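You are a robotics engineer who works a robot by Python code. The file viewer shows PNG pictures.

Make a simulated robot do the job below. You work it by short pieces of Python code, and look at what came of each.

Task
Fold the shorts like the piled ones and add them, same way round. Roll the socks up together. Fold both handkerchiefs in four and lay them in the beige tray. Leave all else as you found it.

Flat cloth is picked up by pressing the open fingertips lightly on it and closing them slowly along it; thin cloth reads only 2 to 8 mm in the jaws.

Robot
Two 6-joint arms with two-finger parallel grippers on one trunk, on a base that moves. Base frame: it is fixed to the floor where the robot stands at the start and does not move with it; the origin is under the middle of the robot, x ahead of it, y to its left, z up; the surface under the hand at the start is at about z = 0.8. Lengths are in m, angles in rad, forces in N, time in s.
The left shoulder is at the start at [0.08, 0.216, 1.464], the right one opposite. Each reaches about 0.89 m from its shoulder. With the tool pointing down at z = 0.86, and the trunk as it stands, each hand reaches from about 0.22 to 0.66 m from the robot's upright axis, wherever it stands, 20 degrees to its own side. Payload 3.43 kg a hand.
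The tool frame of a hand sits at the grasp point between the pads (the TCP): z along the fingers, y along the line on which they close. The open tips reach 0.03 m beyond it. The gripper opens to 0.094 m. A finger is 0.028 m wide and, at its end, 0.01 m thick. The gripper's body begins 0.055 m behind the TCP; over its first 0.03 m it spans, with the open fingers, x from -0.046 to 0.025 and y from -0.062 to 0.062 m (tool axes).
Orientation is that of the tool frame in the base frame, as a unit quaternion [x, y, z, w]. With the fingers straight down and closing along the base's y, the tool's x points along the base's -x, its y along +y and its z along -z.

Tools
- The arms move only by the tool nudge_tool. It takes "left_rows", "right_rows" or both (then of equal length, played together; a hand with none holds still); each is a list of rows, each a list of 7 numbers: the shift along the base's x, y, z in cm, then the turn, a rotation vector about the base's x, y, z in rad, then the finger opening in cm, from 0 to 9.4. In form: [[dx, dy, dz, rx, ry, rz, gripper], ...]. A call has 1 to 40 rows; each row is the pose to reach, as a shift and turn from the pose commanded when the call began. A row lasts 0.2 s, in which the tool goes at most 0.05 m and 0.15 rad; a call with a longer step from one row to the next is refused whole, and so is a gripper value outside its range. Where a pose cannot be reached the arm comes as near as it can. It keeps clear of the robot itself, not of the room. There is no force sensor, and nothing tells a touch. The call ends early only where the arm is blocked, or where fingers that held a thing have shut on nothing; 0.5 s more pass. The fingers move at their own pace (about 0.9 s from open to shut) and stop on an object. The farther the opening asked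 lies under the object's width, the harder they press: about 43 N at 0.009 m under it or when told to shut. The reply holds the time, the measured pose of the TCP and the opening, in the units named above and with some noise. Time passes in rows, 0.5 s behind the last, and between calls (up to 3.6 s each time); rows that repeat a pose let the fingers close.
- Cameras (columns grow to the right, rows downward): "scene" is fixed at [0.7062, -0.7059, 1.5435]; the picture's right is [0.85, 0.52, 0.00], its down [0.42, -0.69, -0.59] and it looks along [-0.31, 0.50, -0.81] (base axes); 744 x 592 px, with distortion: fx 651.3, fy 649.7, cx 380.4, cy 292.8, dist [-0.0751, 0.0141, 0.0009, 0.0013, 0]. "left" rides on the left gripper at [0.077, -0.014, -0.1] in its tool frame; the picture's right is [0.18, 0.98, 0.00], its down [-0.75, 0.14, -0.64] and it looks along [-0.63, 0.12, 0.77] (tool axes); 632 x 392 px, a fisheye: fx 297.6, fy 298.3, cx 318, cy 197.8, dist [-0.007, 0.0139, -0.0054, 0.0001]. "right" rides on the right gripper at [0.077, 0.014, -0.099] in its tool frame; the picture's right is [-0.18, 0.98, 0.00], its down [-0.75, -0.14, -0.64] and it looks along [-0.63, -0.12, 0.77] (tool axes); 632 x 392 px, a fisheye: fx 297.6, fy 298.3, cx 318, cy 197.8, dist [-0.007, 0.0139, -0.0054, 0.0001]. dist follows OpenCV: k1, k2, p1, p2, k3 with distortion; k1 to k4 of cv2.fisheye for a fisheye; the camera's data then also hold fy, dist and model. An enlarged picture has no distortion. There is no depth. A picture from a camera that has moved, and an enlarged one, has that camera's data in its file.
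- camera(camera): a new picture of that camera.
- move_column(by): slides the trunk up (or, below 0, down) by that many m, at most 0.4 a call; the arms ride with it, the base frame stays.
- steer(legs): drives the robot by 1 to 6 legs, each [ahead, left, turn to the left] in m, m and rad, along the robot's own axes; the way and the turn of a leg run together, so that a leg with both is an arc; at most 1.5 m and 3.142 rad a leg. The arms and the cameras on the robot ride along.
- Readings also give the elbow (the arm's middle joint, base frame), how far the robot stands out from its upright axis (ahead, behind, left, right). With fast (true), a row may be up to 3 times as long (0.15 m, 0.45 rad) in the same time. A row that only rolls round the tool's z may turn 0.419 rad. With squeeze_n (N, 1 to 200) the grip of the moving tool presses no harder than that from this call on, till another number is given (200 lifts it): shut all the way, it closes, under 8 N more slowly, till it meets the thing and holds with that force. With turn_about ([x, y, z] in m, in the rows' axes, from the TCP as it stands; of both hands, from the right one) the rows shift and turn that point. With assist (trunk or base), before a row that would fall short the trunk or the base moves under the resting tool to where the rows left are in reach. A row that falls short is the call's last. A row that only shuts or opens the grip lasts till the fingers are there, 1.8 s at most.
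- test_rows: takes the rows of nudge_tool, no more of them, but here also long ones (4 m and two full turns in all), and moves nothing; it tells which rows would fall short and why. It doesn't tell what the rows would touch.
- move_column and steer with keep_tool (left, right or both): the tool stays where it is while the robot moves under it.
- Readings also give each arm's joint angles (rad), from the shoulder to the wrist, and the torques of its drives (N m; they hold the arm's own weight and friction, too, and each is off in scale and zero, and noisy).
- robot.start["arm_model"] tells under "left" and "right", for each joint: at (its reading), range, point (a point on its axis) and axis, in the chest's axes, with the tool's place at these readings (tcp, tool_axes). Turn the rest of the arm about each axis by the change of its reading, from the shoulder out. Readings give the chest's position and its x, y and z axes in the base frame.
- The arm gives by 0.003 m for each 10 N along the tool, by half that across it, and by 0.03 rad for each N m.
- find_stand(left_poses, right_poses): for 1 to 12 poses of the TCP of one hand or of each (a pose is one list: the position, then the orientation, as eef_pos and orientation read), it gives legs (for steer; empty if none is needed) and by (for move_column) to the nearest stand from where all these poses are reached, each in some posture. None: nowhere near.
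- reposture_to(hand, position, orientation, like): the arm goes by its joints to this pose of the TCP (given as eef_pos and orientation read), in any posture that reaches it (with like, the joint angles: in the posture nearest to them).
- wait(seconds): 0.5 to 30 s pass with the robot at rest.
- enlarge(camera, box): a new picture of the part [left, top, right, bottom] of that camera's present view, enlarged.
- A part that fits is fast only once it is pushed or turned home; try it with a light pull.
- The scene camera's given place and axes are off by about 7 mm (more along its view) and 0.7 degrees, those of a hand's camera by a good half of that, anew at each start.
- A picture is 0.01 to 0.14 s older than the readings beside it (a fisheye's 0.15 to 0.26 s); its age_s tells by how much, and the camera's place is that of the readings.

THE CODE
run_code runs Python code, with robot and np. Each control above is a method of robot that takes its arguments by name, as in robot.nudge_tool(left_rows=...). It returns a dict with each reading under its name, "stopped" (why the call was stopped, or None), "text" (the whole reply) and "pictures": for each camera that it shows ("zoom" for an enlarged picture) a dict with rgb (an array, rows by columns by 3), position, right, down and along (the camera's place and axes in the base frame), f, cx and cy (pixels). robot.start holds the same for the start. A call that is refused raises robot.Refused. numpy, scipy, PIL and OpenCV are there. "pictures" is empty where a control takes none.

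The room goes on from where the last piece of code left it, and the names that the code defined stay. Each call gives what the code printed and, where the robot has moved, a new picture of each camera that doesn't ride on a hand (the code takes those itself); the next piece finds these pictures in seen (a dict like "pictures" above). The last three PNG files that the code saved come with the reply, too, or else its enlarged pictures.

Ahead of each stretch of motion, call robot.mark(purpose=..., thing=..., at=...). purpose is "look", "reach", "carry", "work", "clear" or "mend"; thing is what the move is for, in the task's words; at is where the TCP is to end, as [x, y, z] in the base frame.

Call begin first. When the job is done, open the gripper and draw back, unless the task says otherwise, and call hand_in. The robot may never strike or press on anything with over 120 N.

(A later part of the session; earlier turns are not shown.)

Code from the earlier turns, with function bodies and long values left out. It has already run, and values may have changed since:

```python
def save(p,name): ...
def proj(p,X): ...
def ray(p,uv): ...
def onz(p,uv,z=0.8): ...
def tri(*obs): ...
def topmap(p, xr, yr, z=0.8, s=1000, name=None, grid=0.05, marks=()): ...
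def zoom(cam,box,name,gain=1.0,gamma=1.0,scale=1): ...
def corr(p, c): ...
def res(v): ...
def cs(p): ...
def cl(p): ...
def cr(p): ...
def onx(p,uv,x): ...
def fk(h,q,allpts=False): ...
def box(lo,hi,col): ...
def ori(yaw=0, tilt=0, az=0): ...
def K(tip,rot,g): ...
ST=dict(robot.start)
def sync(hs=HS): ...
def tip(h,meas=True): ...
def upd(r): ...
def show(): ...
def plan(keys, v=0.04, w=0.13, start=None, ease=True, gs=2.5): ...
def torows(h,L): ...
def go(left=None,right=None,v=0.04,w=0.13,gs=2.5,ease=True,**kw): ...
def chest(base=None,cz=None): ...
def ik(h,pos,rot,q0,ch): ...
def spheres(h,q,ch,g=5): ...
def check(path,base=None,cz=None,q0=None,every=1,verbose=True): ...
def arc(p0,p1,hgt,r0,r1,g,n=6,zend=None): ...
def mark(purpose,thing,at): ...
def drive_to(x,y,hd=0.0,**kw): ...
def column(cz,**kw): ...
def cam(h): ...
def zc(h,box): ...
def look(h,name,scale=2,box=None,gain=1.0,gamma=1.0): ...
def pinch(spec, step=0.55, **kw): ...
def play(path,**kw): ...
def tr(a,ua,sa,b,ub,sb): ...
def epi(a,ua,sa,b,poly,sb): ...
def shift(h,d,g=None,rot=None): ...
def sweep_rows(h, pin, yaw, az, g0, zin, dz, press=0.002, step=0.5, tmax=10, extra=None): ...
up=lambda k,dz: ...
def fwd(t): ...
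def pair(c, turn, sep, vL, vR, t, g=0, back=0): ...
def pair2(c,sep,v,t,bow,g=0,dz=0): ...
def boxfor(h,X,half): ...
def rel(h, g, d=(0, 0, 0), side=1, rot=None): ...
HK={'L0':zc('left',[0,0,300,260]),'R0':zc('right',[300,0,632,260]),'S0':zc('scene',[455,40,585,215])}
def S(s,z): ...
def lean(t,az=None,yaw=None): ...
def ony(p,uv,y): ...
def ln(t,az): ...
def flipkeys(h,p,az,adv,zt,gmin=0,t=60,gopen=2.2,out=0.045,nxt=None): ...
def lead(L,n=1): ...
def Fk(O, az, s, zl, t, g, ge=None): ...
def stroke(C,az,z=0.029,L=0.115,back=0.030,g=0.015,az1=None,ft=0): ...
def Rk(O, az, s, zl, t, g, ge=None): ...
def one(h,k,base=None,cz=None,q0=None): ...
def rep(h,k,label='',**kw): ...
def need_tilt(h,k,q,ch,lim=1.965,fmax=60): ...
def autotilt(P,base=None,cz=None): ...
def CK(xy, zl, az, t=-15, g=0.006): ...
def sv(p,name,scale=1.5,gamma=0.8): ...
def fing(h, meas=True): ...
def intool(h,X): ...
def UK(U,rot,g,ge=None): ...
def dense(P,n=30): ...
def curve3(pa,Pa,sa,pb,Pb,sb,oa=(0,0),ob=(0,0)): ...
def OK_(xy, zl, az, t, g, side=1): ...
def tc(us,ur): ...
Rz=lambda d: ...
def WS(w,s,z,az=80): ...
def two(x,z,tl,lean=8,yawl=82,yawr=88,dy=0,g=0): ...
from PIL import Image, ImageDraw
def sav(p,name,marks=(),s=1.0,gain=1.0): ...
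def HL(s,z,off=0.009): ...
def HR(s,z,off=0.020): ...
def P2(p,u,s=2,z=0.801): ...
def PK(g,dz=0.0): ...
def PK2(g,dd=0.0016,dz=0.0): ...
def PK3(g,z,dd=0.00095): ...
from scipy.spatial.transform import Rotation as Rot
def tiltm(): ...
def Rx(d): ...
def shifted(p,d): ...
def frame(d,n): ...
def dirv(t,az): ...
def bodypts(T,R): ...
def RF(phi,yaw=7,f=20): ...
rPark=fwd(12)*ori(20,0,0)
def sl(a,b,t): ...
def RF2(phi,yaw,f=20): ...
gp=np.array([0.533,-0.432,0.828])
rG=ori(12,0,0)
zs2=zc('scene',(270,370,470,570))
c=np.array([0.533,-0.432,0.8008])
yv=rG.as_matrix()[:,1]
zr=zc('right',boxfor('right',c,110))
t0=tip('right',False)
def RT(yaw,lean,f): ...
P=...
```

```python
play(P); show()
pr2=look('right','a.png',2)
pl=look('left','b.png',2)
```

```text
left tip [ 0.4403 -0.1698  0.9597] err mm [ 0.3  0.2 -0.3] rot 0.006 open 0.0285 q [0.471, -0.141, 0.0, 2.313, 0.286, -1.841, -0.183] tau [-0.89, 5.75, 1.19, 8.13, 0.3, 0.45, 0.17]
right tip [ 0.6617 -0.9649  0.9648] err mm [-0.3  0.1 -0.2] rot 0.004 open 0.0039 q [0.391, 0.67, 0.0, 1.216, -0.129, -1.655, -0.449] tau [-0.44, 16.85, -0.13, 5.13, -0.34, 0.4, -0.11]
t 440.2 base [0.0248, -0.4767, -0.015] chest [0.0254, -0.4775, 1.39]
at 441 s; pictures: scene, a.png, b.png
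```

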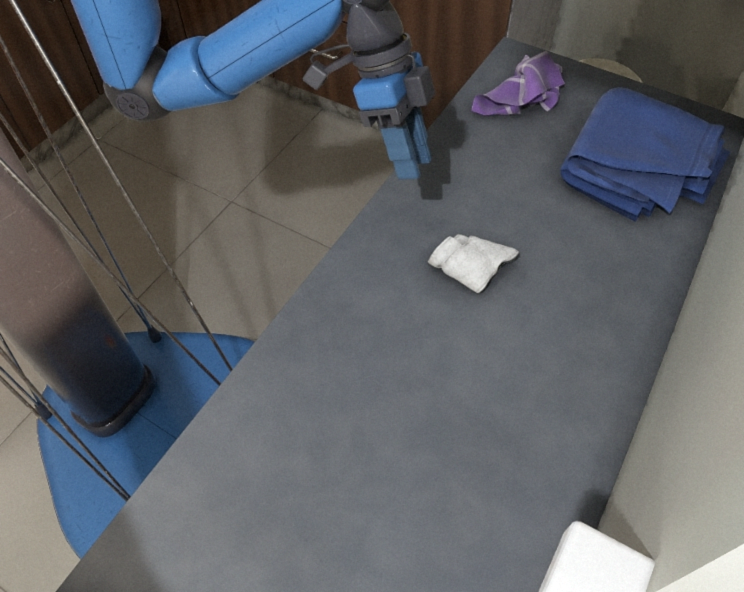

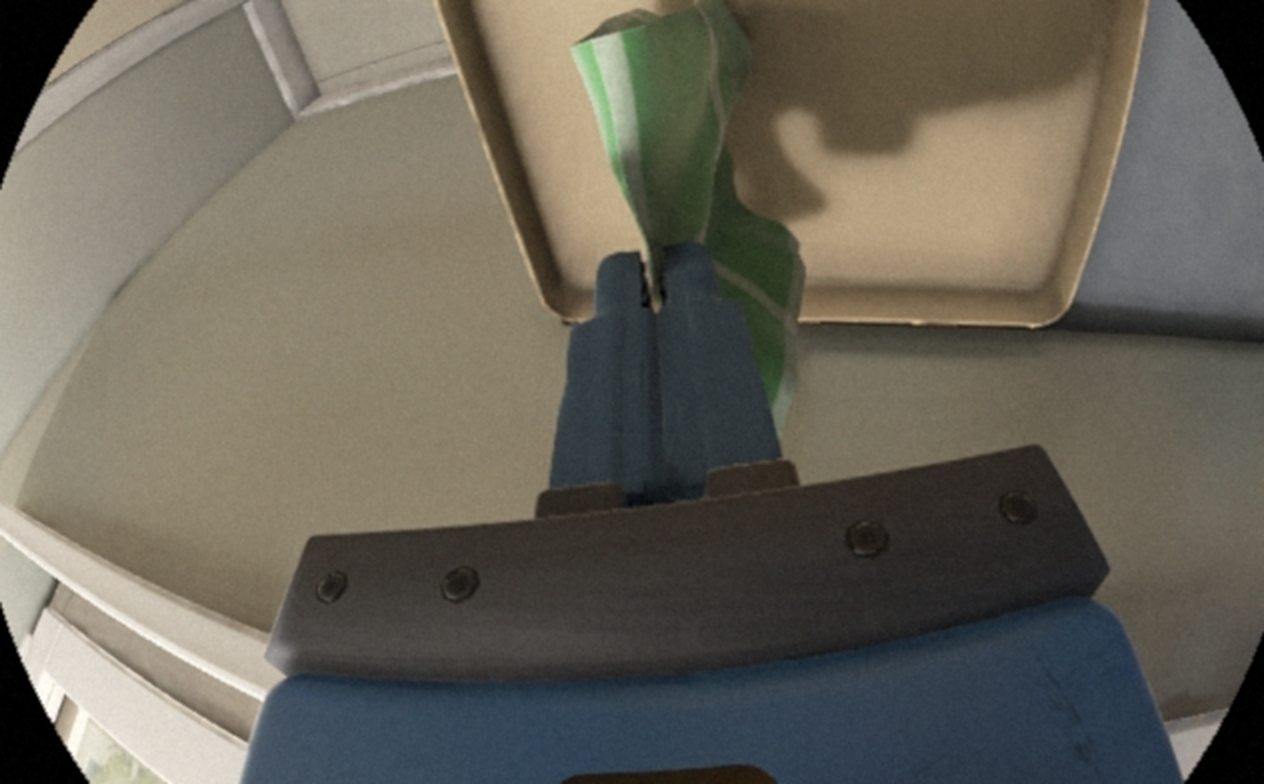

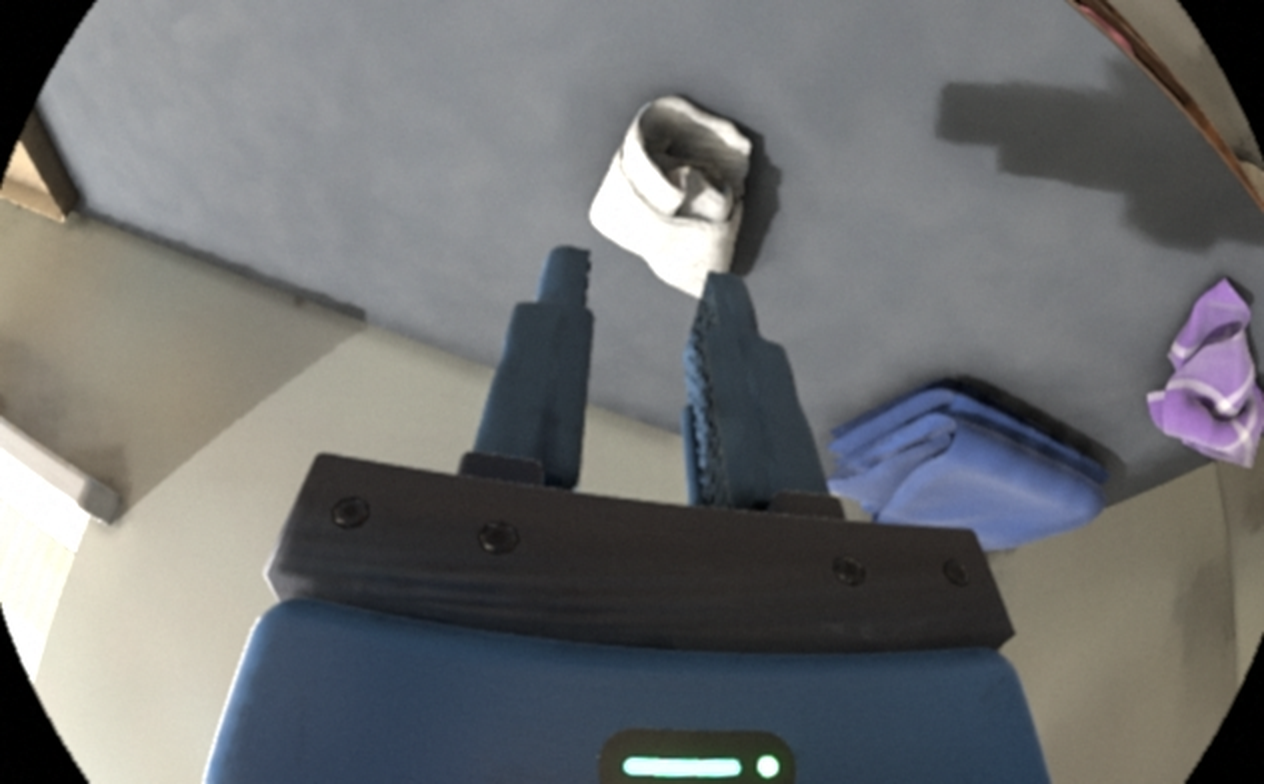

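```python
zr=zc('right',(240,0,470,230)); im=np.clip(255*(zr['rgb']/255.)**0.65,0,255).astype(np.uint8); Image.fromarray(im).resize((1100,1100),Image.BICUBIC).save('a.png')
for nm,u,z in [('rim far-right',(555,315),0.835),('rim far-left',(1060,318),0.835),('floor far-right',(565,288),0.803),('floor far-left',(1050,282),0.803),('floor left',(1105,50),0.803),('floor right',(490,50),0.803)]:
    print(nm,P2(pr2,u,2,z).round(3))
```

```text
rim far-right [ 0.781 -1.058  0.835]
rim far-left [ 0.778 -0.767  0.835]
floor far-right [ 0.787 -1.062  0.803]
floor far-left [ 0.779 -0.762  0.803]
floor left [ 0.635 -0.765  0.803]
floor right [ 0.63  -1.061  0.803]
at 444 s; pictures: a.png
```

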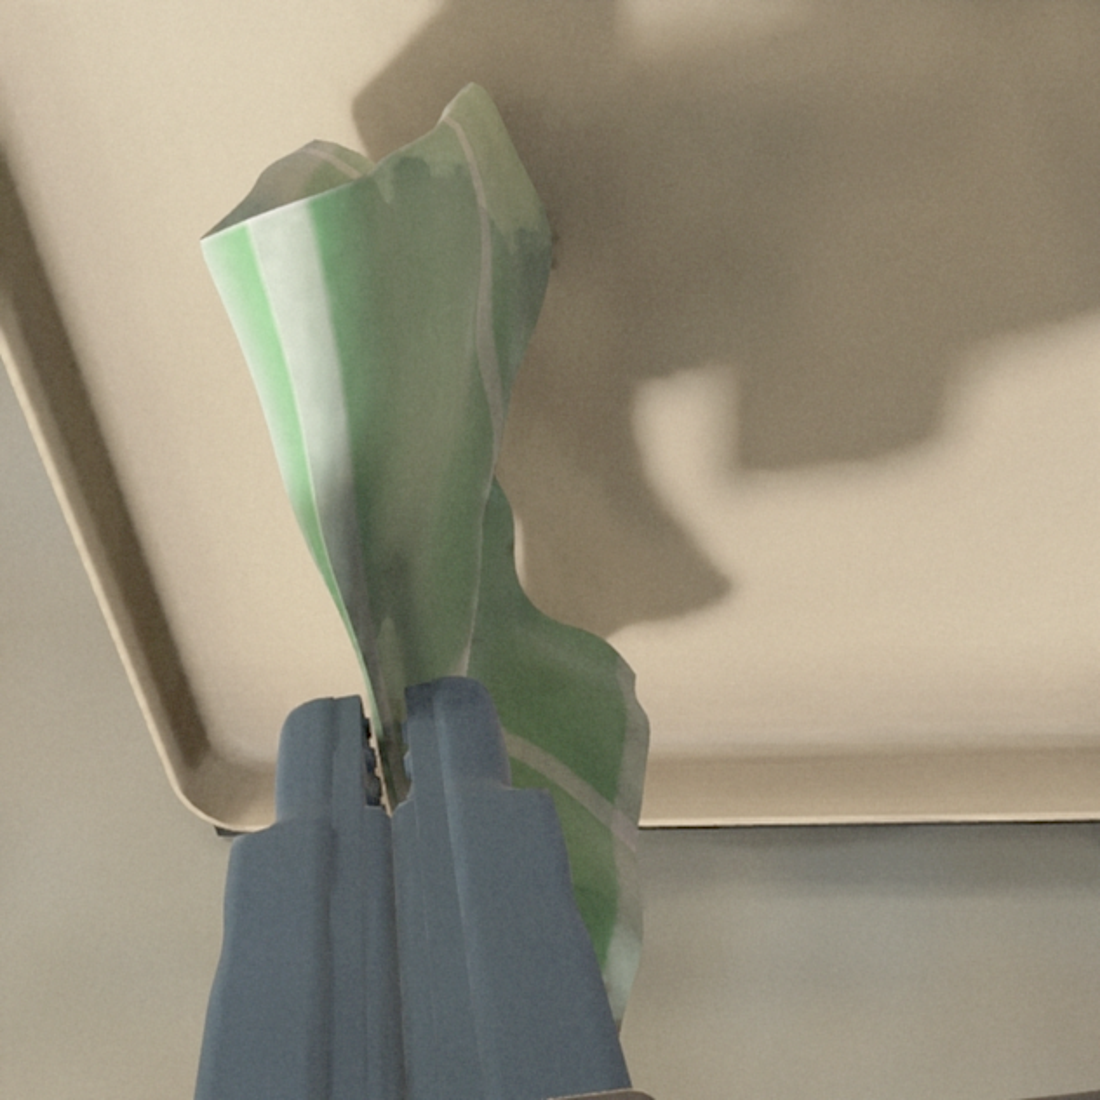

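```python
P=plan(dict(right=[K([0.663,-1.003,0.945],RT(0,18,7),0),K([0.664,-0.992,0.921],RT(0,22,5),0),K([0.665,-0.945,0.898],RT(0,26,4),0),K([0.665,-0.90,0.862],RT(0,28,3),0)]),v=0.018,w=0.12)
check(P,every=2); play(P); show()
pr2=look('right','a.png',2,None,1.0,0.8)
```

```text
0 | r [ 0.40  0.69  1.16 -0.15 -1.62 -0.46] e0.000 wall0.118 sill0.06 tab0.227 | gap 0.478
 2 | r [ 0.40  0.71  1.04 -0.25 -1.51 -0.45] e0.000 wall0.113 sill0.06 tab0.201 | gap 0.481
 4 | r [ 0.33  0.69  0.99 -0.35 -1.46 -0.36] e0.000 wall0.108 sill0.05 tab0.170 | gap 0.465
 6 | r [ 0.26  0.65  1.00 -0.41 -1.45 -0.28] e0.000 wall0.106 sill0.06 tab0.152 | gap 0.443
 8 | r [ 0.20  0.63  0.96 -0.45 -1.43 -0.20] e0.000 wall0.105 sill0.06 tab0.131 | gap 0.428
10 | r [ 0.16  0.63  0.90 -0.48 -1.40 -0.13] e0.000 wall0.104 sill0.06 tab0.111 | gap 0.419
left tip [ 0.4403 -0.1697  0.9597] err mm [ 0.3  0.3 -0.3] rot 0.006 open 0.0285 q [0.471, -0.141, 0.0, 2.313, 0.286, -1.841, -0.183] tau [-0.69, 5.75, 1.03, 8.07, 0.34, 0.42, 0.13]
right tip [ 0.6647 -0.9001  0.8617] err mm [-0.3 -0.1 -0.3] rot 0.002 open 0.0039 q [0.162, 0.625, 0.0, 0.911, -0.475, -1.405, -0.14] tau [0.22, 16.03, -0.14, 4.92, -0.55, 0.13, -0.22]
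t 446.4 base [0.0248, -0.4767, -0.015] chest [0.0254, -0.4774, 1.3901]
at 447 s; pictures: scene, a.png
```

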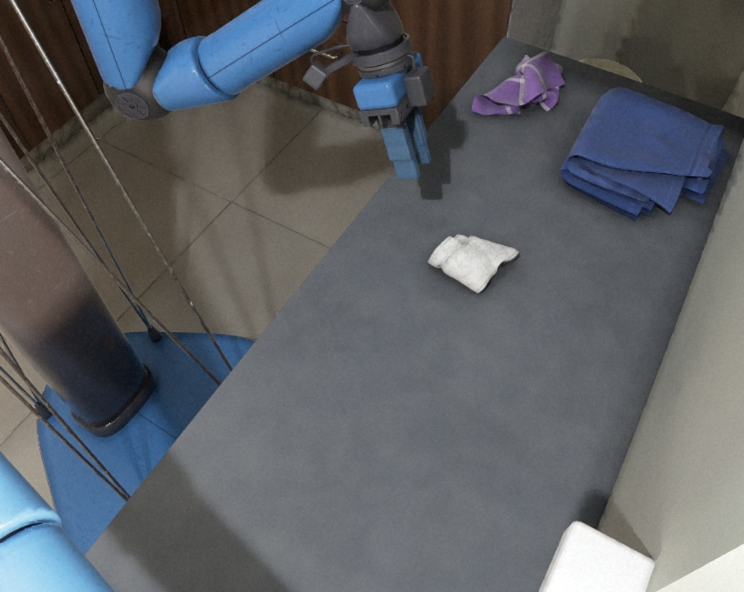

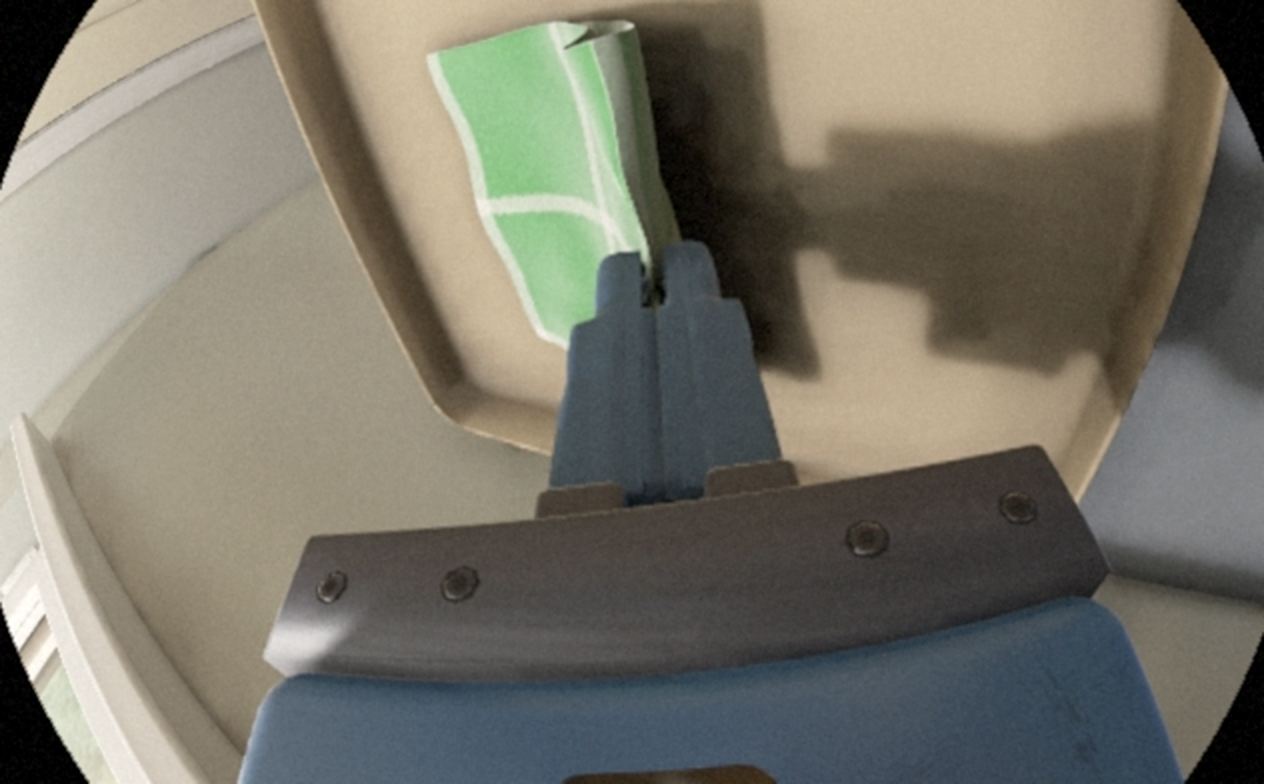

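```python
rD=RT(0,30,3); MD=rD.as_matrix(); Td=np.array([0.665,-0.853,0.817])
P=plan(dict(right=[K(Td,rD,0)]),v=0.018); check(P,every=2); play(P)
mark('clear','green handkerchief',[0.62,-0.80,0.90])
P=plan(dict(right=[K(Td-0.003*MD[:,1]-0.002*MD[:,2],rD,1.8),K(Td-0.028*MD[:,2]+[0,0.008,-0.002],rD,2.2),K([0.645,-0.815,0.875],RT(0,24,6),2.4),K([0.60,-0.80,0.92],RT(0,14,10),2.6)]),v=0.025,gs=0.9)
check(P,every=2); play(P); show()
pr2=look('right','a.png',2,None,1.0,0.8)
zr=zc('right',boxfor('right',np.array([0.665,-0.90,0.805]),110)); sav(zr,'b.png',[],1.7,1.1)
```

```text
0 | r [ 0.14  0.63  0.87 -0.49 -1.38 -0.10] e0.000 wall0.104 sill0.06 tab0.102 | gap 0.416
 2 | r [ 0.08  0.65  0.74 -0.53 -1.31  0.01] e0.000 wall0.104 sill0.06 tab0.071 | gap 0.406
 3 | r [ 0.06  0.66  0.69 -0.54 -1.29  0.05] e0.000 wall0.104 sill0.06 tab0.063 | gap 0.405
 0 | r [ 0.06  0.66  0.69 -0.54 -1.29  0.05] e0.000 wall0.104 sill0.06 tab0.063 | gap 0.405
 2 | r [ 0.05  0.64  0.74 -0.54 -1.32  0.03] e0.000 wall0.104 sill0.06 tab0.070 | gap 0.400
 4 | r [ 0.03  0.53  1.08 -0.45 -1.50 -0.05] e0.000 wall0.119 sill0.08 tab0.112 | gap 0.376
 6 | r [ 0.06  0.41  1.41 -0.33 -1.65 -0.15] e0.000 wall0.152 sill0.10 tab0.156 | gap 0.361
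 8 | r [ 0.09  0.33  1.63 -0.22 -1.75 -0.19] e0.000 wall0.183 sill0.13 tab0.185 | gap 0.354
left tip [ 0.4402 -0.1697  0.9598] err mm [ 0.2  0.3 -0.2] rot 0.006 open 0.0285 q [0.471, -0.141, 0.0, 2.313, 0.286, -1.841, -0.183] tau [-0.93, 5.2, 1.23, 8.1, 0.27, 0.43, 0.15]
right tip [ 0.5993 -0.7998  0.9192] err mm [-0.7  0.2 -0.8] rot 0.003 open 0.0249 q [0.098, 0.323, 0.0, 1.635, -0.22, -1.747, -0.194] tau [0.53, 12.68, -0.18, 4.6, -0.39, 0.31, -0.17]
t 450.1 base [0.0248, -0.4767, -0.015] chest [0.0252, -0.4775, 1.39]
at 450 s; pictures: scene, a.png, b.png
```

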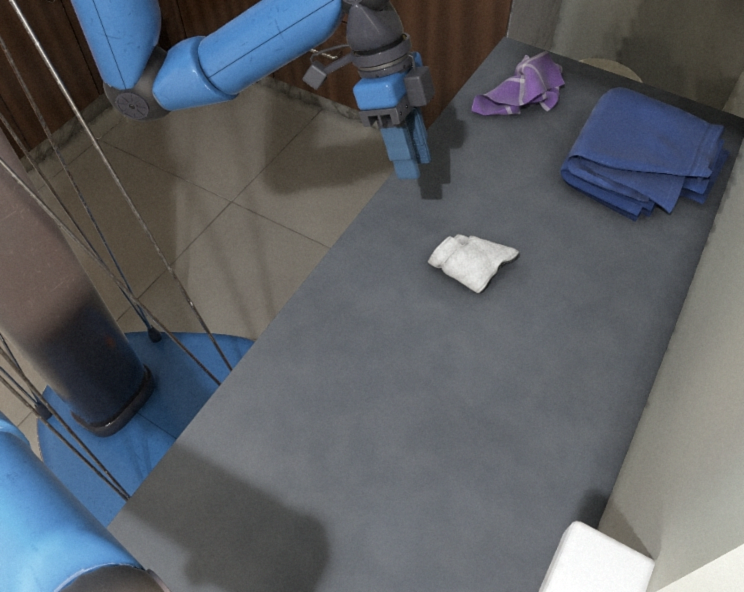

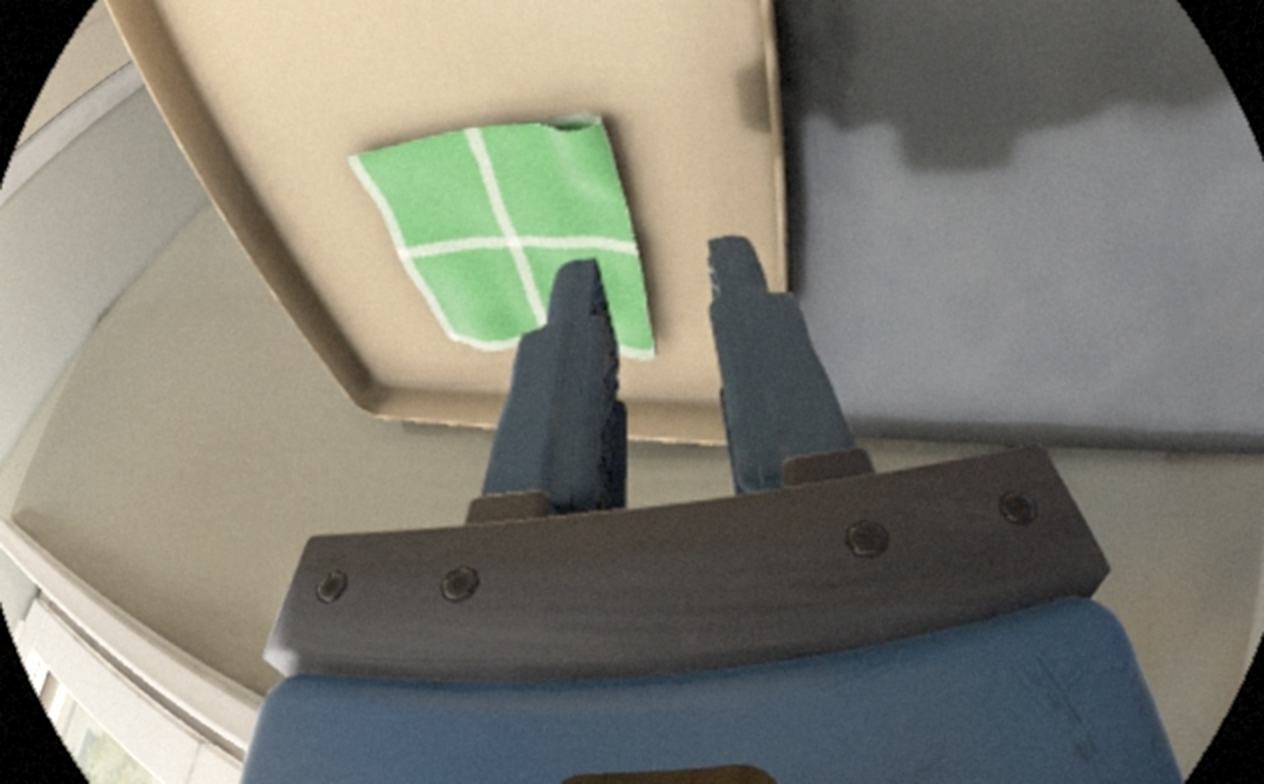

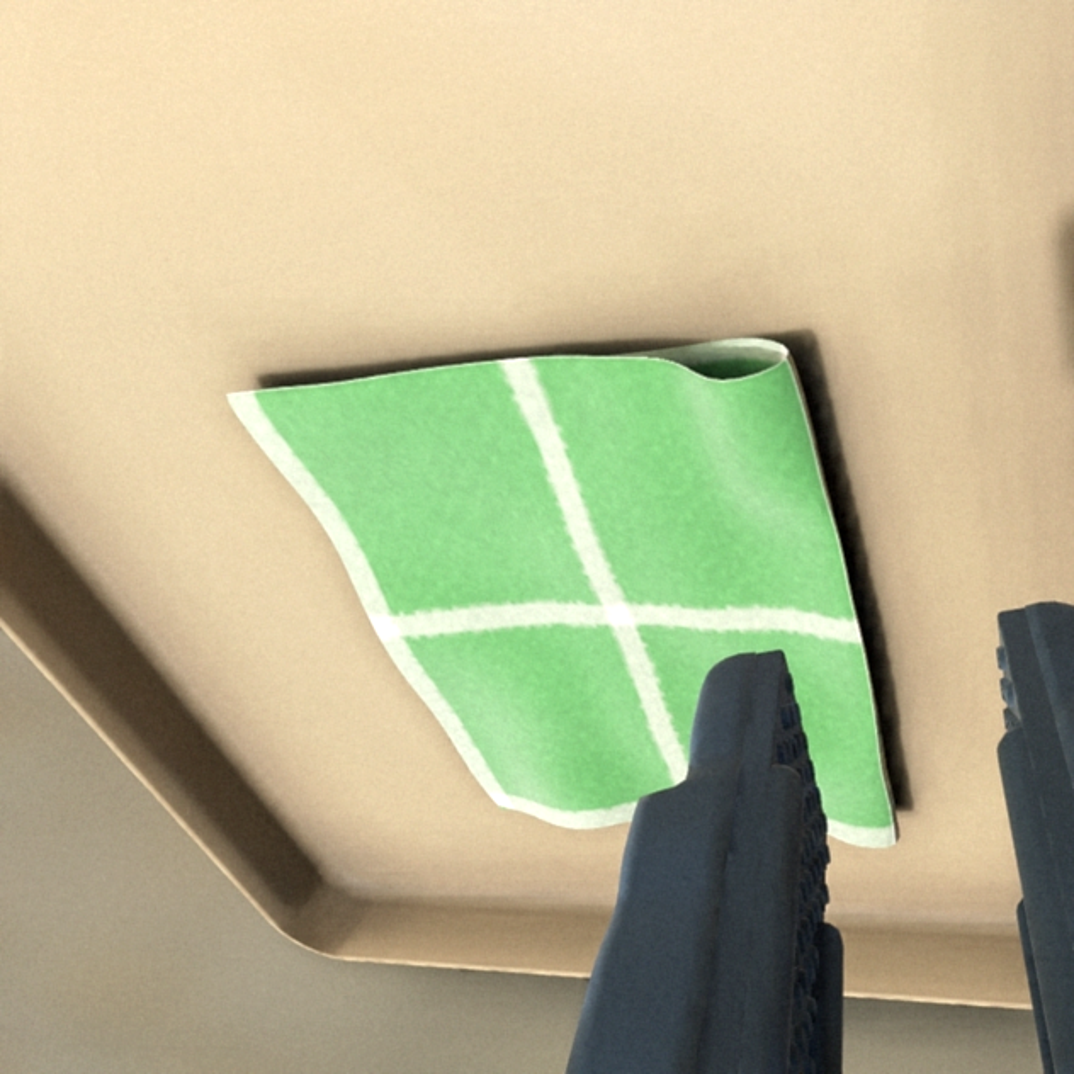

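```python
cs=[P2(zr,u,1.7,0.812) for u in[(228,393),(790,345),(897,843),(500,800)]]
print(np.round(cs,3),[round(np.linalg.norm(cs[i]-cs[i-1]),3) for i in range(4)])
Pc=np.array([0.45,0.26,0.81])
zs=zc('scene',boxfor('scene',Pc,60)); sav(zs,'a.png',[],1.5,1.15)
for k in ['L0','R0']:
    sav(HK[k],'b.png' if k=='L0' else 'c.png',[],1.6,1.0)
    print(k,np.round(HK[k]['position'],3),np.round(HK[k]['along'],2),np.round(HK[k]['right'],2))
```

```text
[[ 0.592 -0.968  0.812]
 [ 0.593 -0.834  0.812]
 [ 0.737 -0.836  0.812]
 [ 0.722 -0.96   0.812]] [np.float64(0.13), np.float64(0.133), np.float64(0.143), np.float64(0.125)]
Traceback (most recent call last):
  File "code256", line 5, in <module>
    zs=zc('scene',boxfor('scene',Pc,60)); sav(zs,'a.png',[],1.5,1.15)
                  ~~~~~~^^^^^^^^^^^^^^^
  File "code52", line 4, in boxfor
    p=cam(h) if h!='scene' else cs(S0)
                                ~~^^^^
TypeError: 'list' object is not callable
at 450 s; pictures: none, as the robot has not moved
```

```python
gcorn=cs
def cs(p): return p
try:
    print(boxfor('scene',Pc,60), proj(cam('scene'),Pc))
except Exception as e:
    print('err',e)
    def cs(p): return cam('scene')
    print(boxfor('scene',Pc,60))
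zs=zc('scene',boxfor('scene',Pc,60)); sav(zs,'a.png',[],1.5,1.15)
for k in ['L0','R0']:
    sav(HK[k],'b.png' if k=='L0' else 'c.png',[],1.6,1.0)
    print(k,np.round(HK[k]['position'],3),np.round(HK[k]['along'],2),np.round(HK[k]['right'],2))
```

```text
[481, 43, 601, 163] [531.4831  92.9006]
L0 [0.601 0.373 1.05 ] [ 0.52 -0.64 -0.56] [0.85 0.43 0.3 ]
R0 [0.595 0.019 1.047] [ 0.57  0.62 -0.54] [-0.82  0.5  -0.28]
at 450 s; pictures: a.png, b.png, c.png
```

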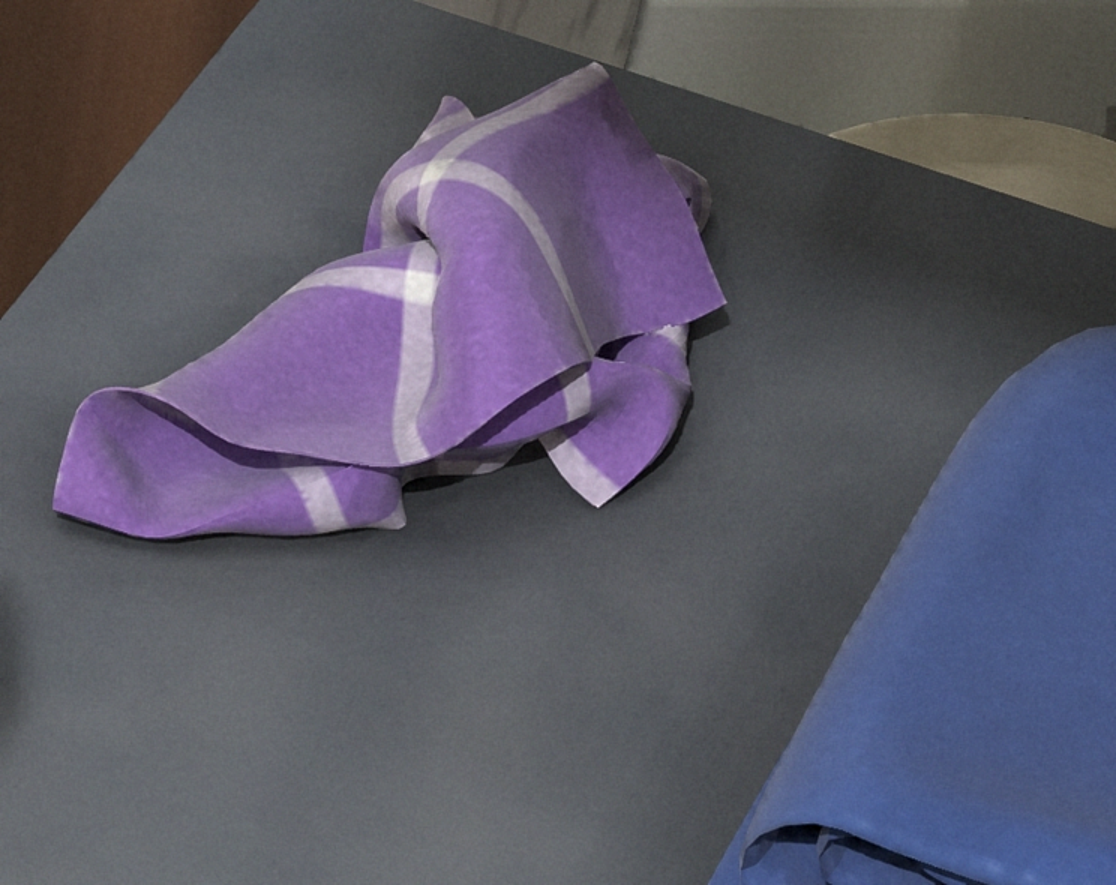

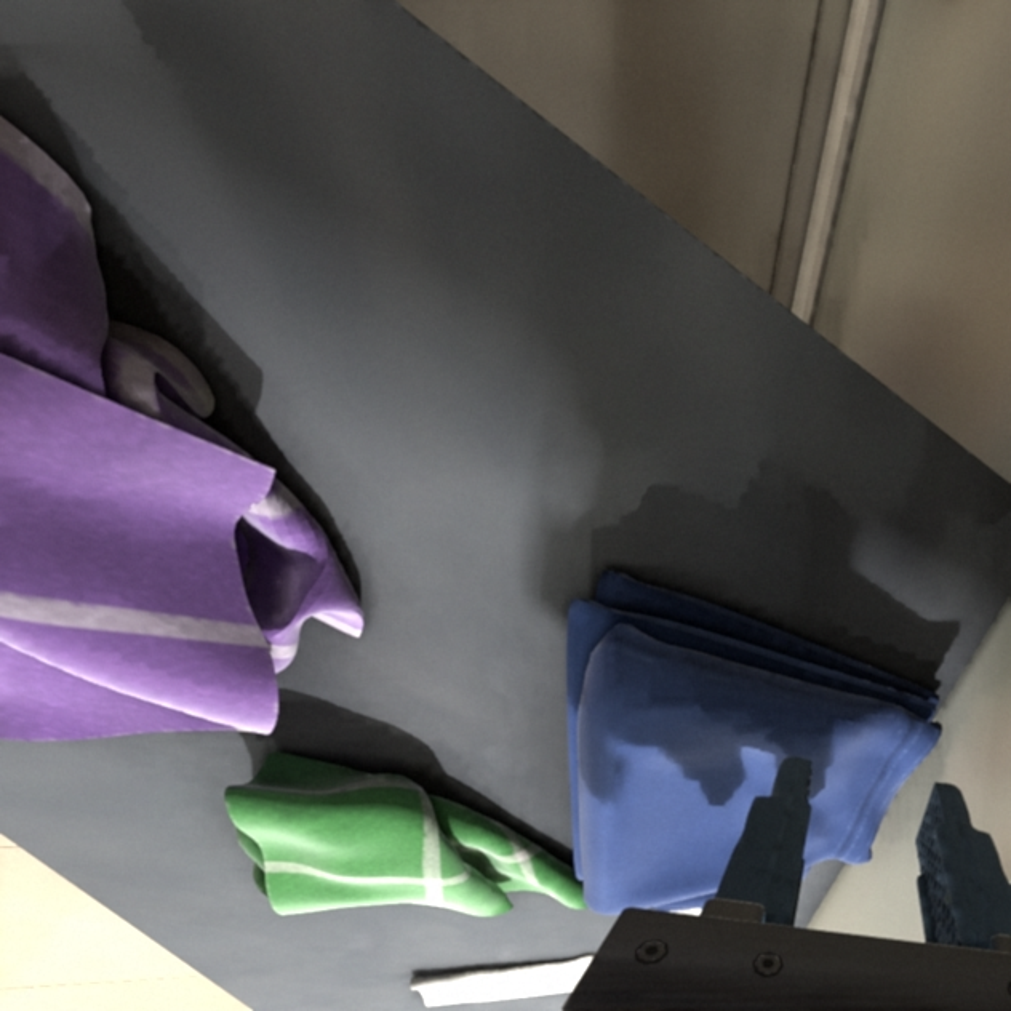

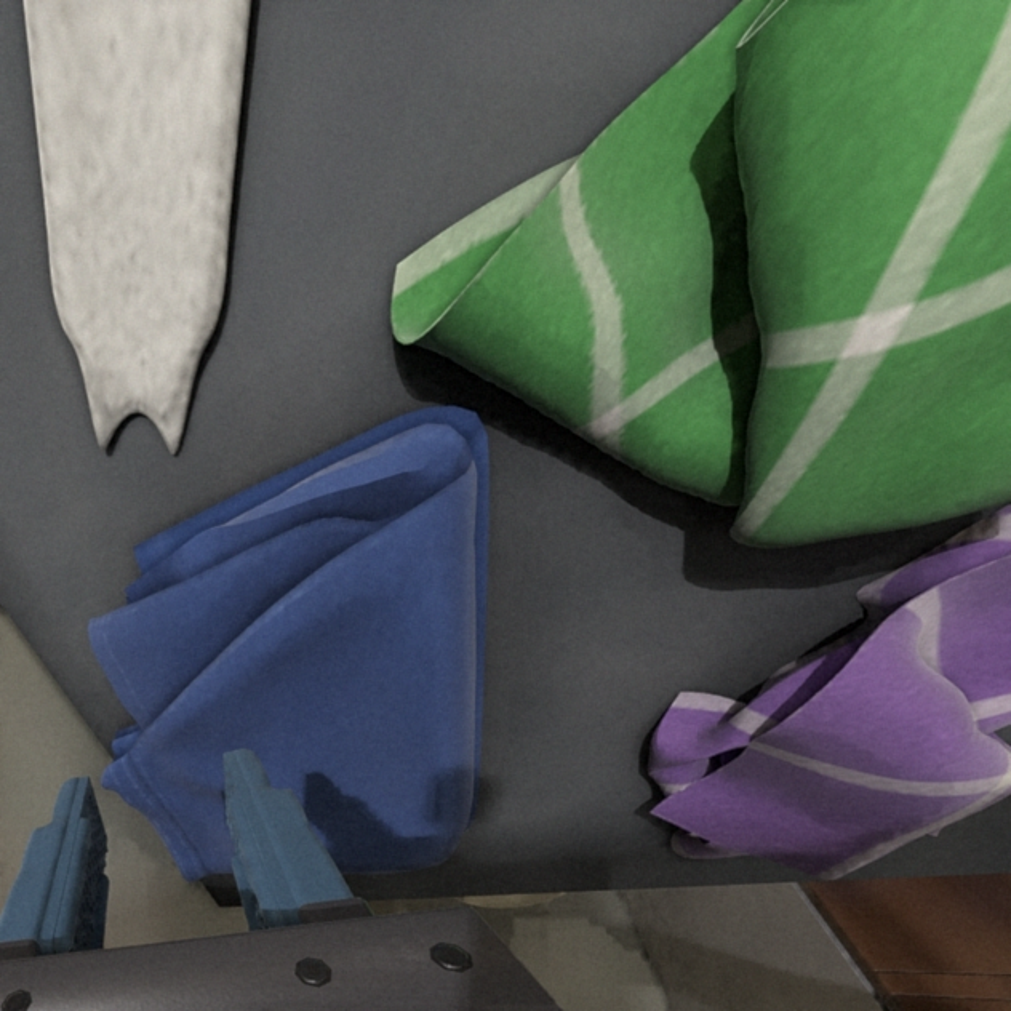

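```python
mark('reach','purple handkerchief',[0.48,0.315,0.825])
drive_to(0.025,0.10,0.0)
show()
pl=look('left','a.png',2)
zs=zc('scene',boxfor('scene',Pc,60)); sav(zs,'b.png',[],1.5,1.15)
```

```text
left tip [0.4418 0.4108 0.9595] err mm [0. 0. 0.] rot 0.000 open 0.0285 q [0.471, -0.141, 0.0, 2.313, 0.286, -1.841, -0.183] tau [-0.93, 5.31, 1.05, 8.02, 0.41, 0.41, 0.07]
right tip [ 0.5986 -0.2201  0.9199] err mm [0. 0. 0.] rot 0.000 open 0.0249 q [0.098, 0.326, 0.0, 1.634, -0.222, -1.749, -0.194] tau [0.21, 12.37, -0.29, 4.6, -0.36, 0.43, -0.13]
t 454.3 base [0.0248, 0.1014, -0.016] chest [0.0255, 0.1054, 1.39]
at 454 s; pictures: scene, a.png, b.png
```

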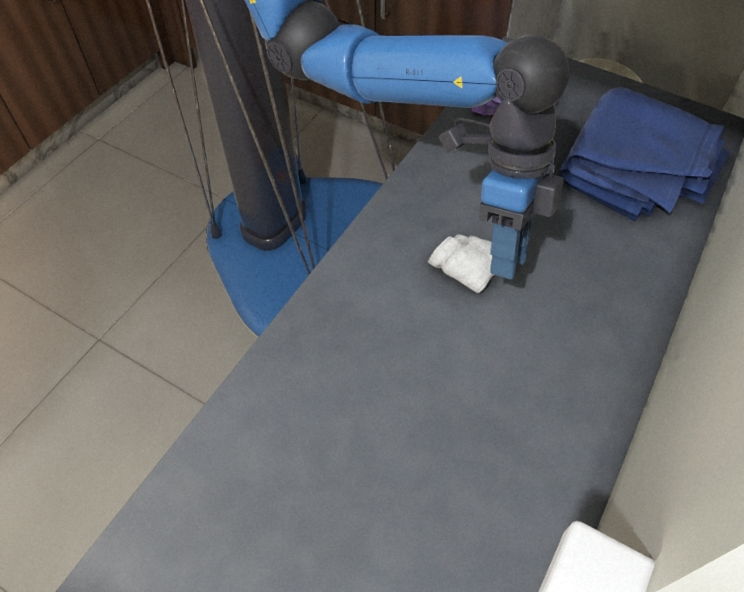

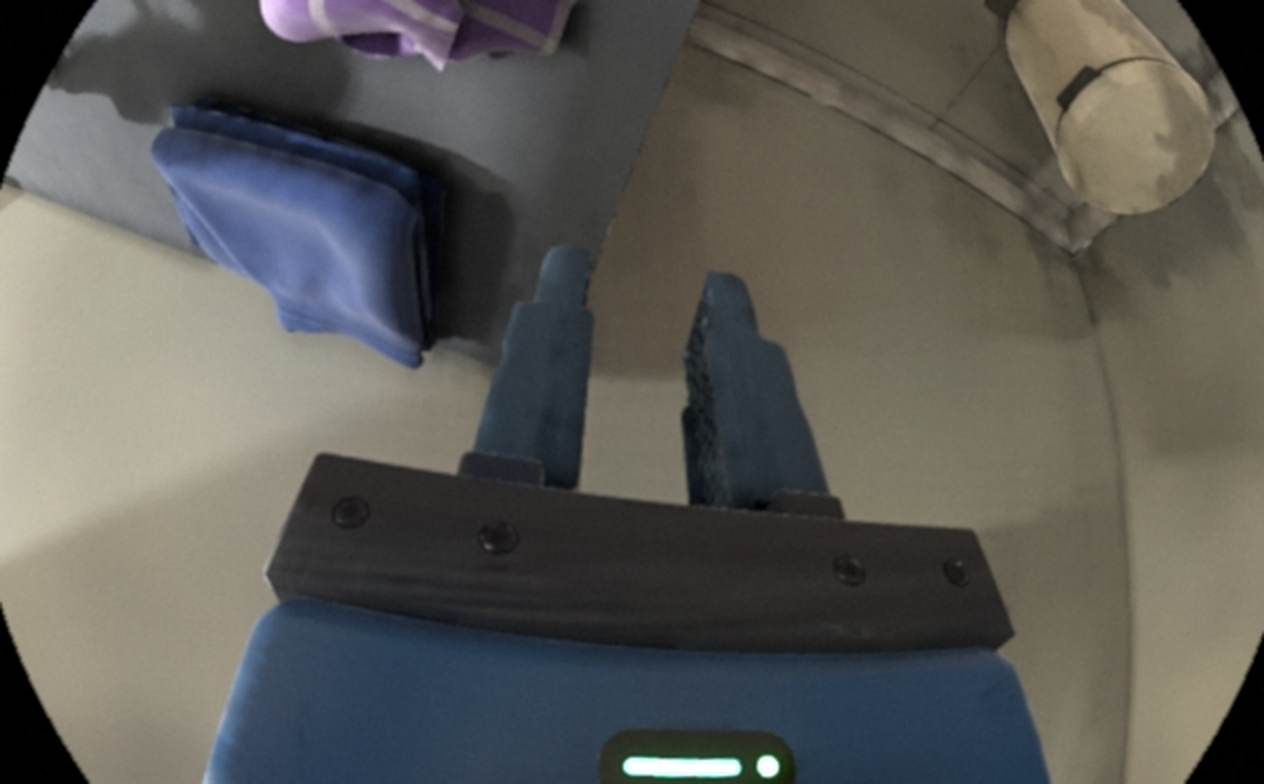

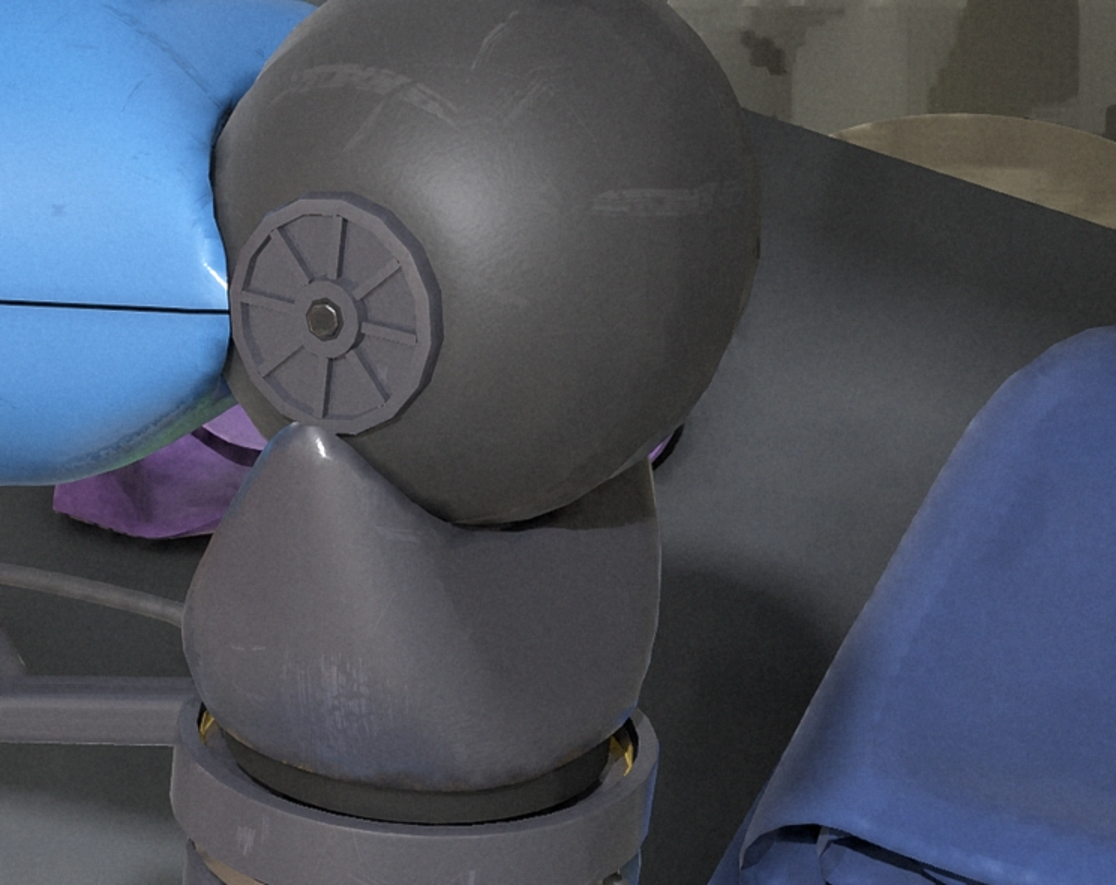

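```python
Z1=zc('left',(130,0,310,110)); sav(Z1,'c.png',[],1.6,1.2)
print(tr(pl,(441,72),2,HK['L0'],(275,468),1.6), P2(pl,(441,72),2,0.83))
rA=ori(-40,45,232); MA=rA.as_matrix(); print(MA.round(2))
A0=np.array([0.49,0.305,0.83])
pre=A0+np.array([-0.008,0.01,0])-0.065*MA[:,2]
rRw=ori(70,40,65)
P=plan(dict(left=[K([0.49,0.39,0.925],sl(ST_rot:=Rot.from_quat(ST['left_orientation']),rA,0.5),2.6),K(pre,rA,2.4)],right=[K([0.52,-0.17,0.95],ori(35,20,30),2.4),K([0.43,-0.09,0.96],rRw,2.4)]),v=0.035,w=0.13)
check(P,every=2)
```

```text
(array([0.4995, 0.2884, 0.8174]), np.float64(0.0011)) [0.4898 0.2955 0.83  ]
[[-0.77  0.46 -0.44]
 [ 0.63  0.54 -0.56]
 [-0.02 -0.71 -0.71]]
 0 | l [ 0.49 -0.10  2.26  0.32 -1.88 -0.22] e0.000 wall0.357 sill0.95 tab0.219 | r [ 0.10  0.30  1.69 -0.18 -1.76 -0.25] e0.000 wall0.195 sill0.32 tab0.190 | gap 0.353
 2 | l [ 0.49  0.04  2.08  0.42 -2.00 -0.32] e0.000 wall0.323 sill0.95 tab0.205 | r [ 0.16  0.21  1.87 -0.01 -1.80 -0.47] e0.000 wall0.232 sill0.34 tab0.206 | gap 0.361
 4 | l [ 0.47  0.13  1.89  0.48 -2.01 -0.43] e0.014 wall0.292 sill0.94 tab0.180 | r [ 0.22  0.13  1.99  0.17 -1.85 -0.67] e0.000 wall0.263 sill0.36 tab0.217 | gap 0.371
 6 | l [ 0.45  0.21  1.68  0.53 -2.01 -0.55] e0.028 wall0.264 sill0.93 tab0.150 | r [ 0.28  0.05  2.08  0.35 -1.87 -0.87] e0.000 wall0.291 sill0.38 tab0.221 | gap 0.382
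 8 | l [ 0.40  0.33  1.40  0.54 -2.01 -0.68] e0.038 wall0.228 sill0.92 tab0.117 | r [ 0.34 -0.03  2.15  0.54 -1.88 -1.06] e0.000 wall0.318 sill0.41 tab0.210 | gap 0.398
10 | l [ 0.35  0.61  0.78  0.49 -2.01 -0.91] e0.035 wall0.148 sill0.92 tab0.078 | r [ 0.38 -0.11  2.18  0.71 -1.90 -1.26] e0.000 wall0.343 sill0.45 tab0.193 | gap 0.449
11 | l [ 0.33  0.69  0.61  0.46 -2.01 -0.98] e0.028 wall0.134 sill0.91 tab0.075 | r [ 0.38 -0.13  2.18  0.75 -1.91 -1.31] e0.000 wall0.350 sill0.45 tab0.188 | gap 0.440
at 454 s; pictures: c.png
```

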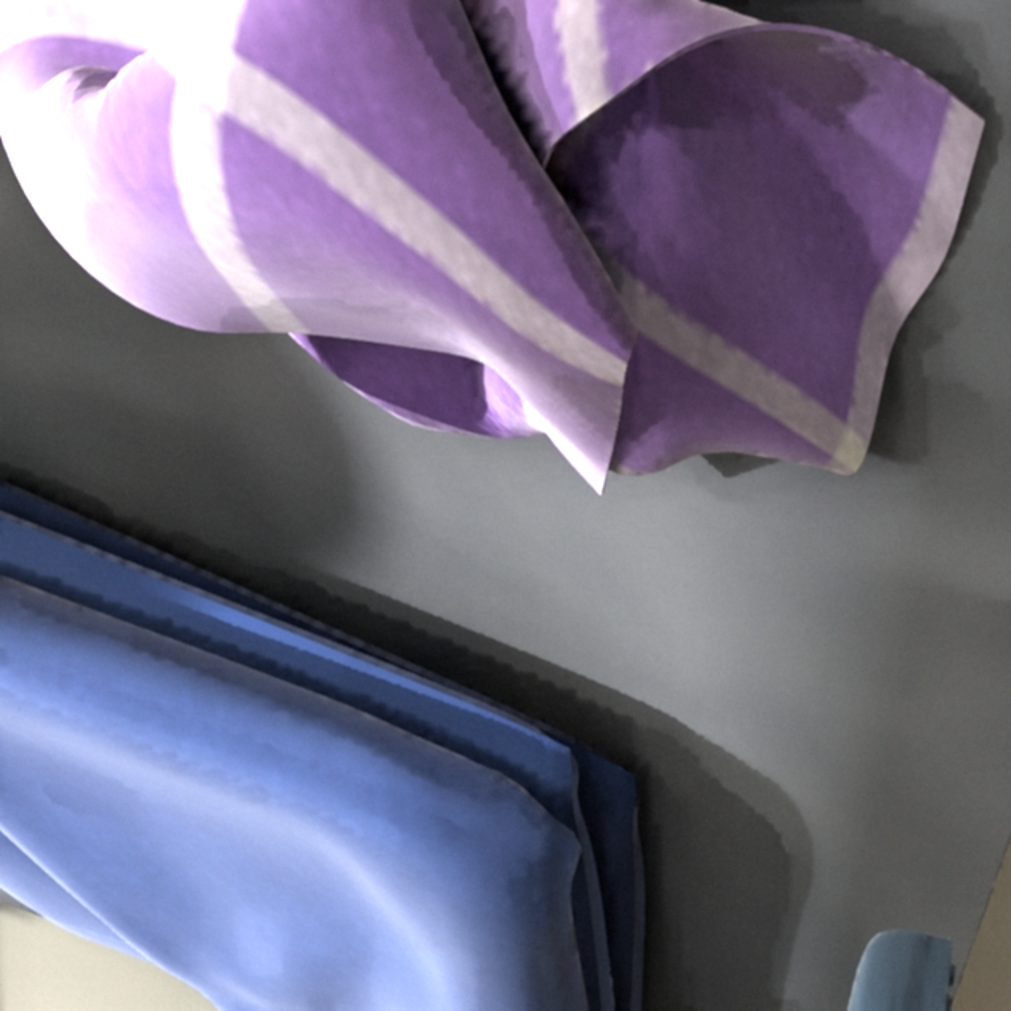

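```python
S0p=HK['S0']; print(sav(S0p,'a.png',[],1.5,1.15))
# table end edge in both cameras, for the scene-to-hand offset
for u in[(700,0),(650,130),(610,225)]: print('L',P2(pl,u,2,0.8).round(4))
for u in[(700,95),(900,157),(1100,222)]: print('S',P2(zs,u,1.5,0.8).round(4))
psc=cam('scene')
print('right tip in scene',proj(psc,tip('right')))
zt=zc('scene',(470,230,550,295)); sav(zt,'b.png',[tip('right')+Rot.from_quat(ST['right_orientation']).as_matrix()@np.array([sx*0.011,-0.0125-0.006,0]) for sx in(-1,1)],1.3)
```

```text
(1116, 885)
L [0.4278 0.3958 0.8   ]
L [0.5056 0.3975 0.8   ]
L [0.5823 0.3962 0.8   ]
S [0.449  0.4126 0.8   ]
S [0.5047 0.4146 0.8   ]
S [0.5595 0.4153 0.8   ]
right tip in scene [506.6958 272.0107]
at 454 s; pictures: a.png, b.png
```

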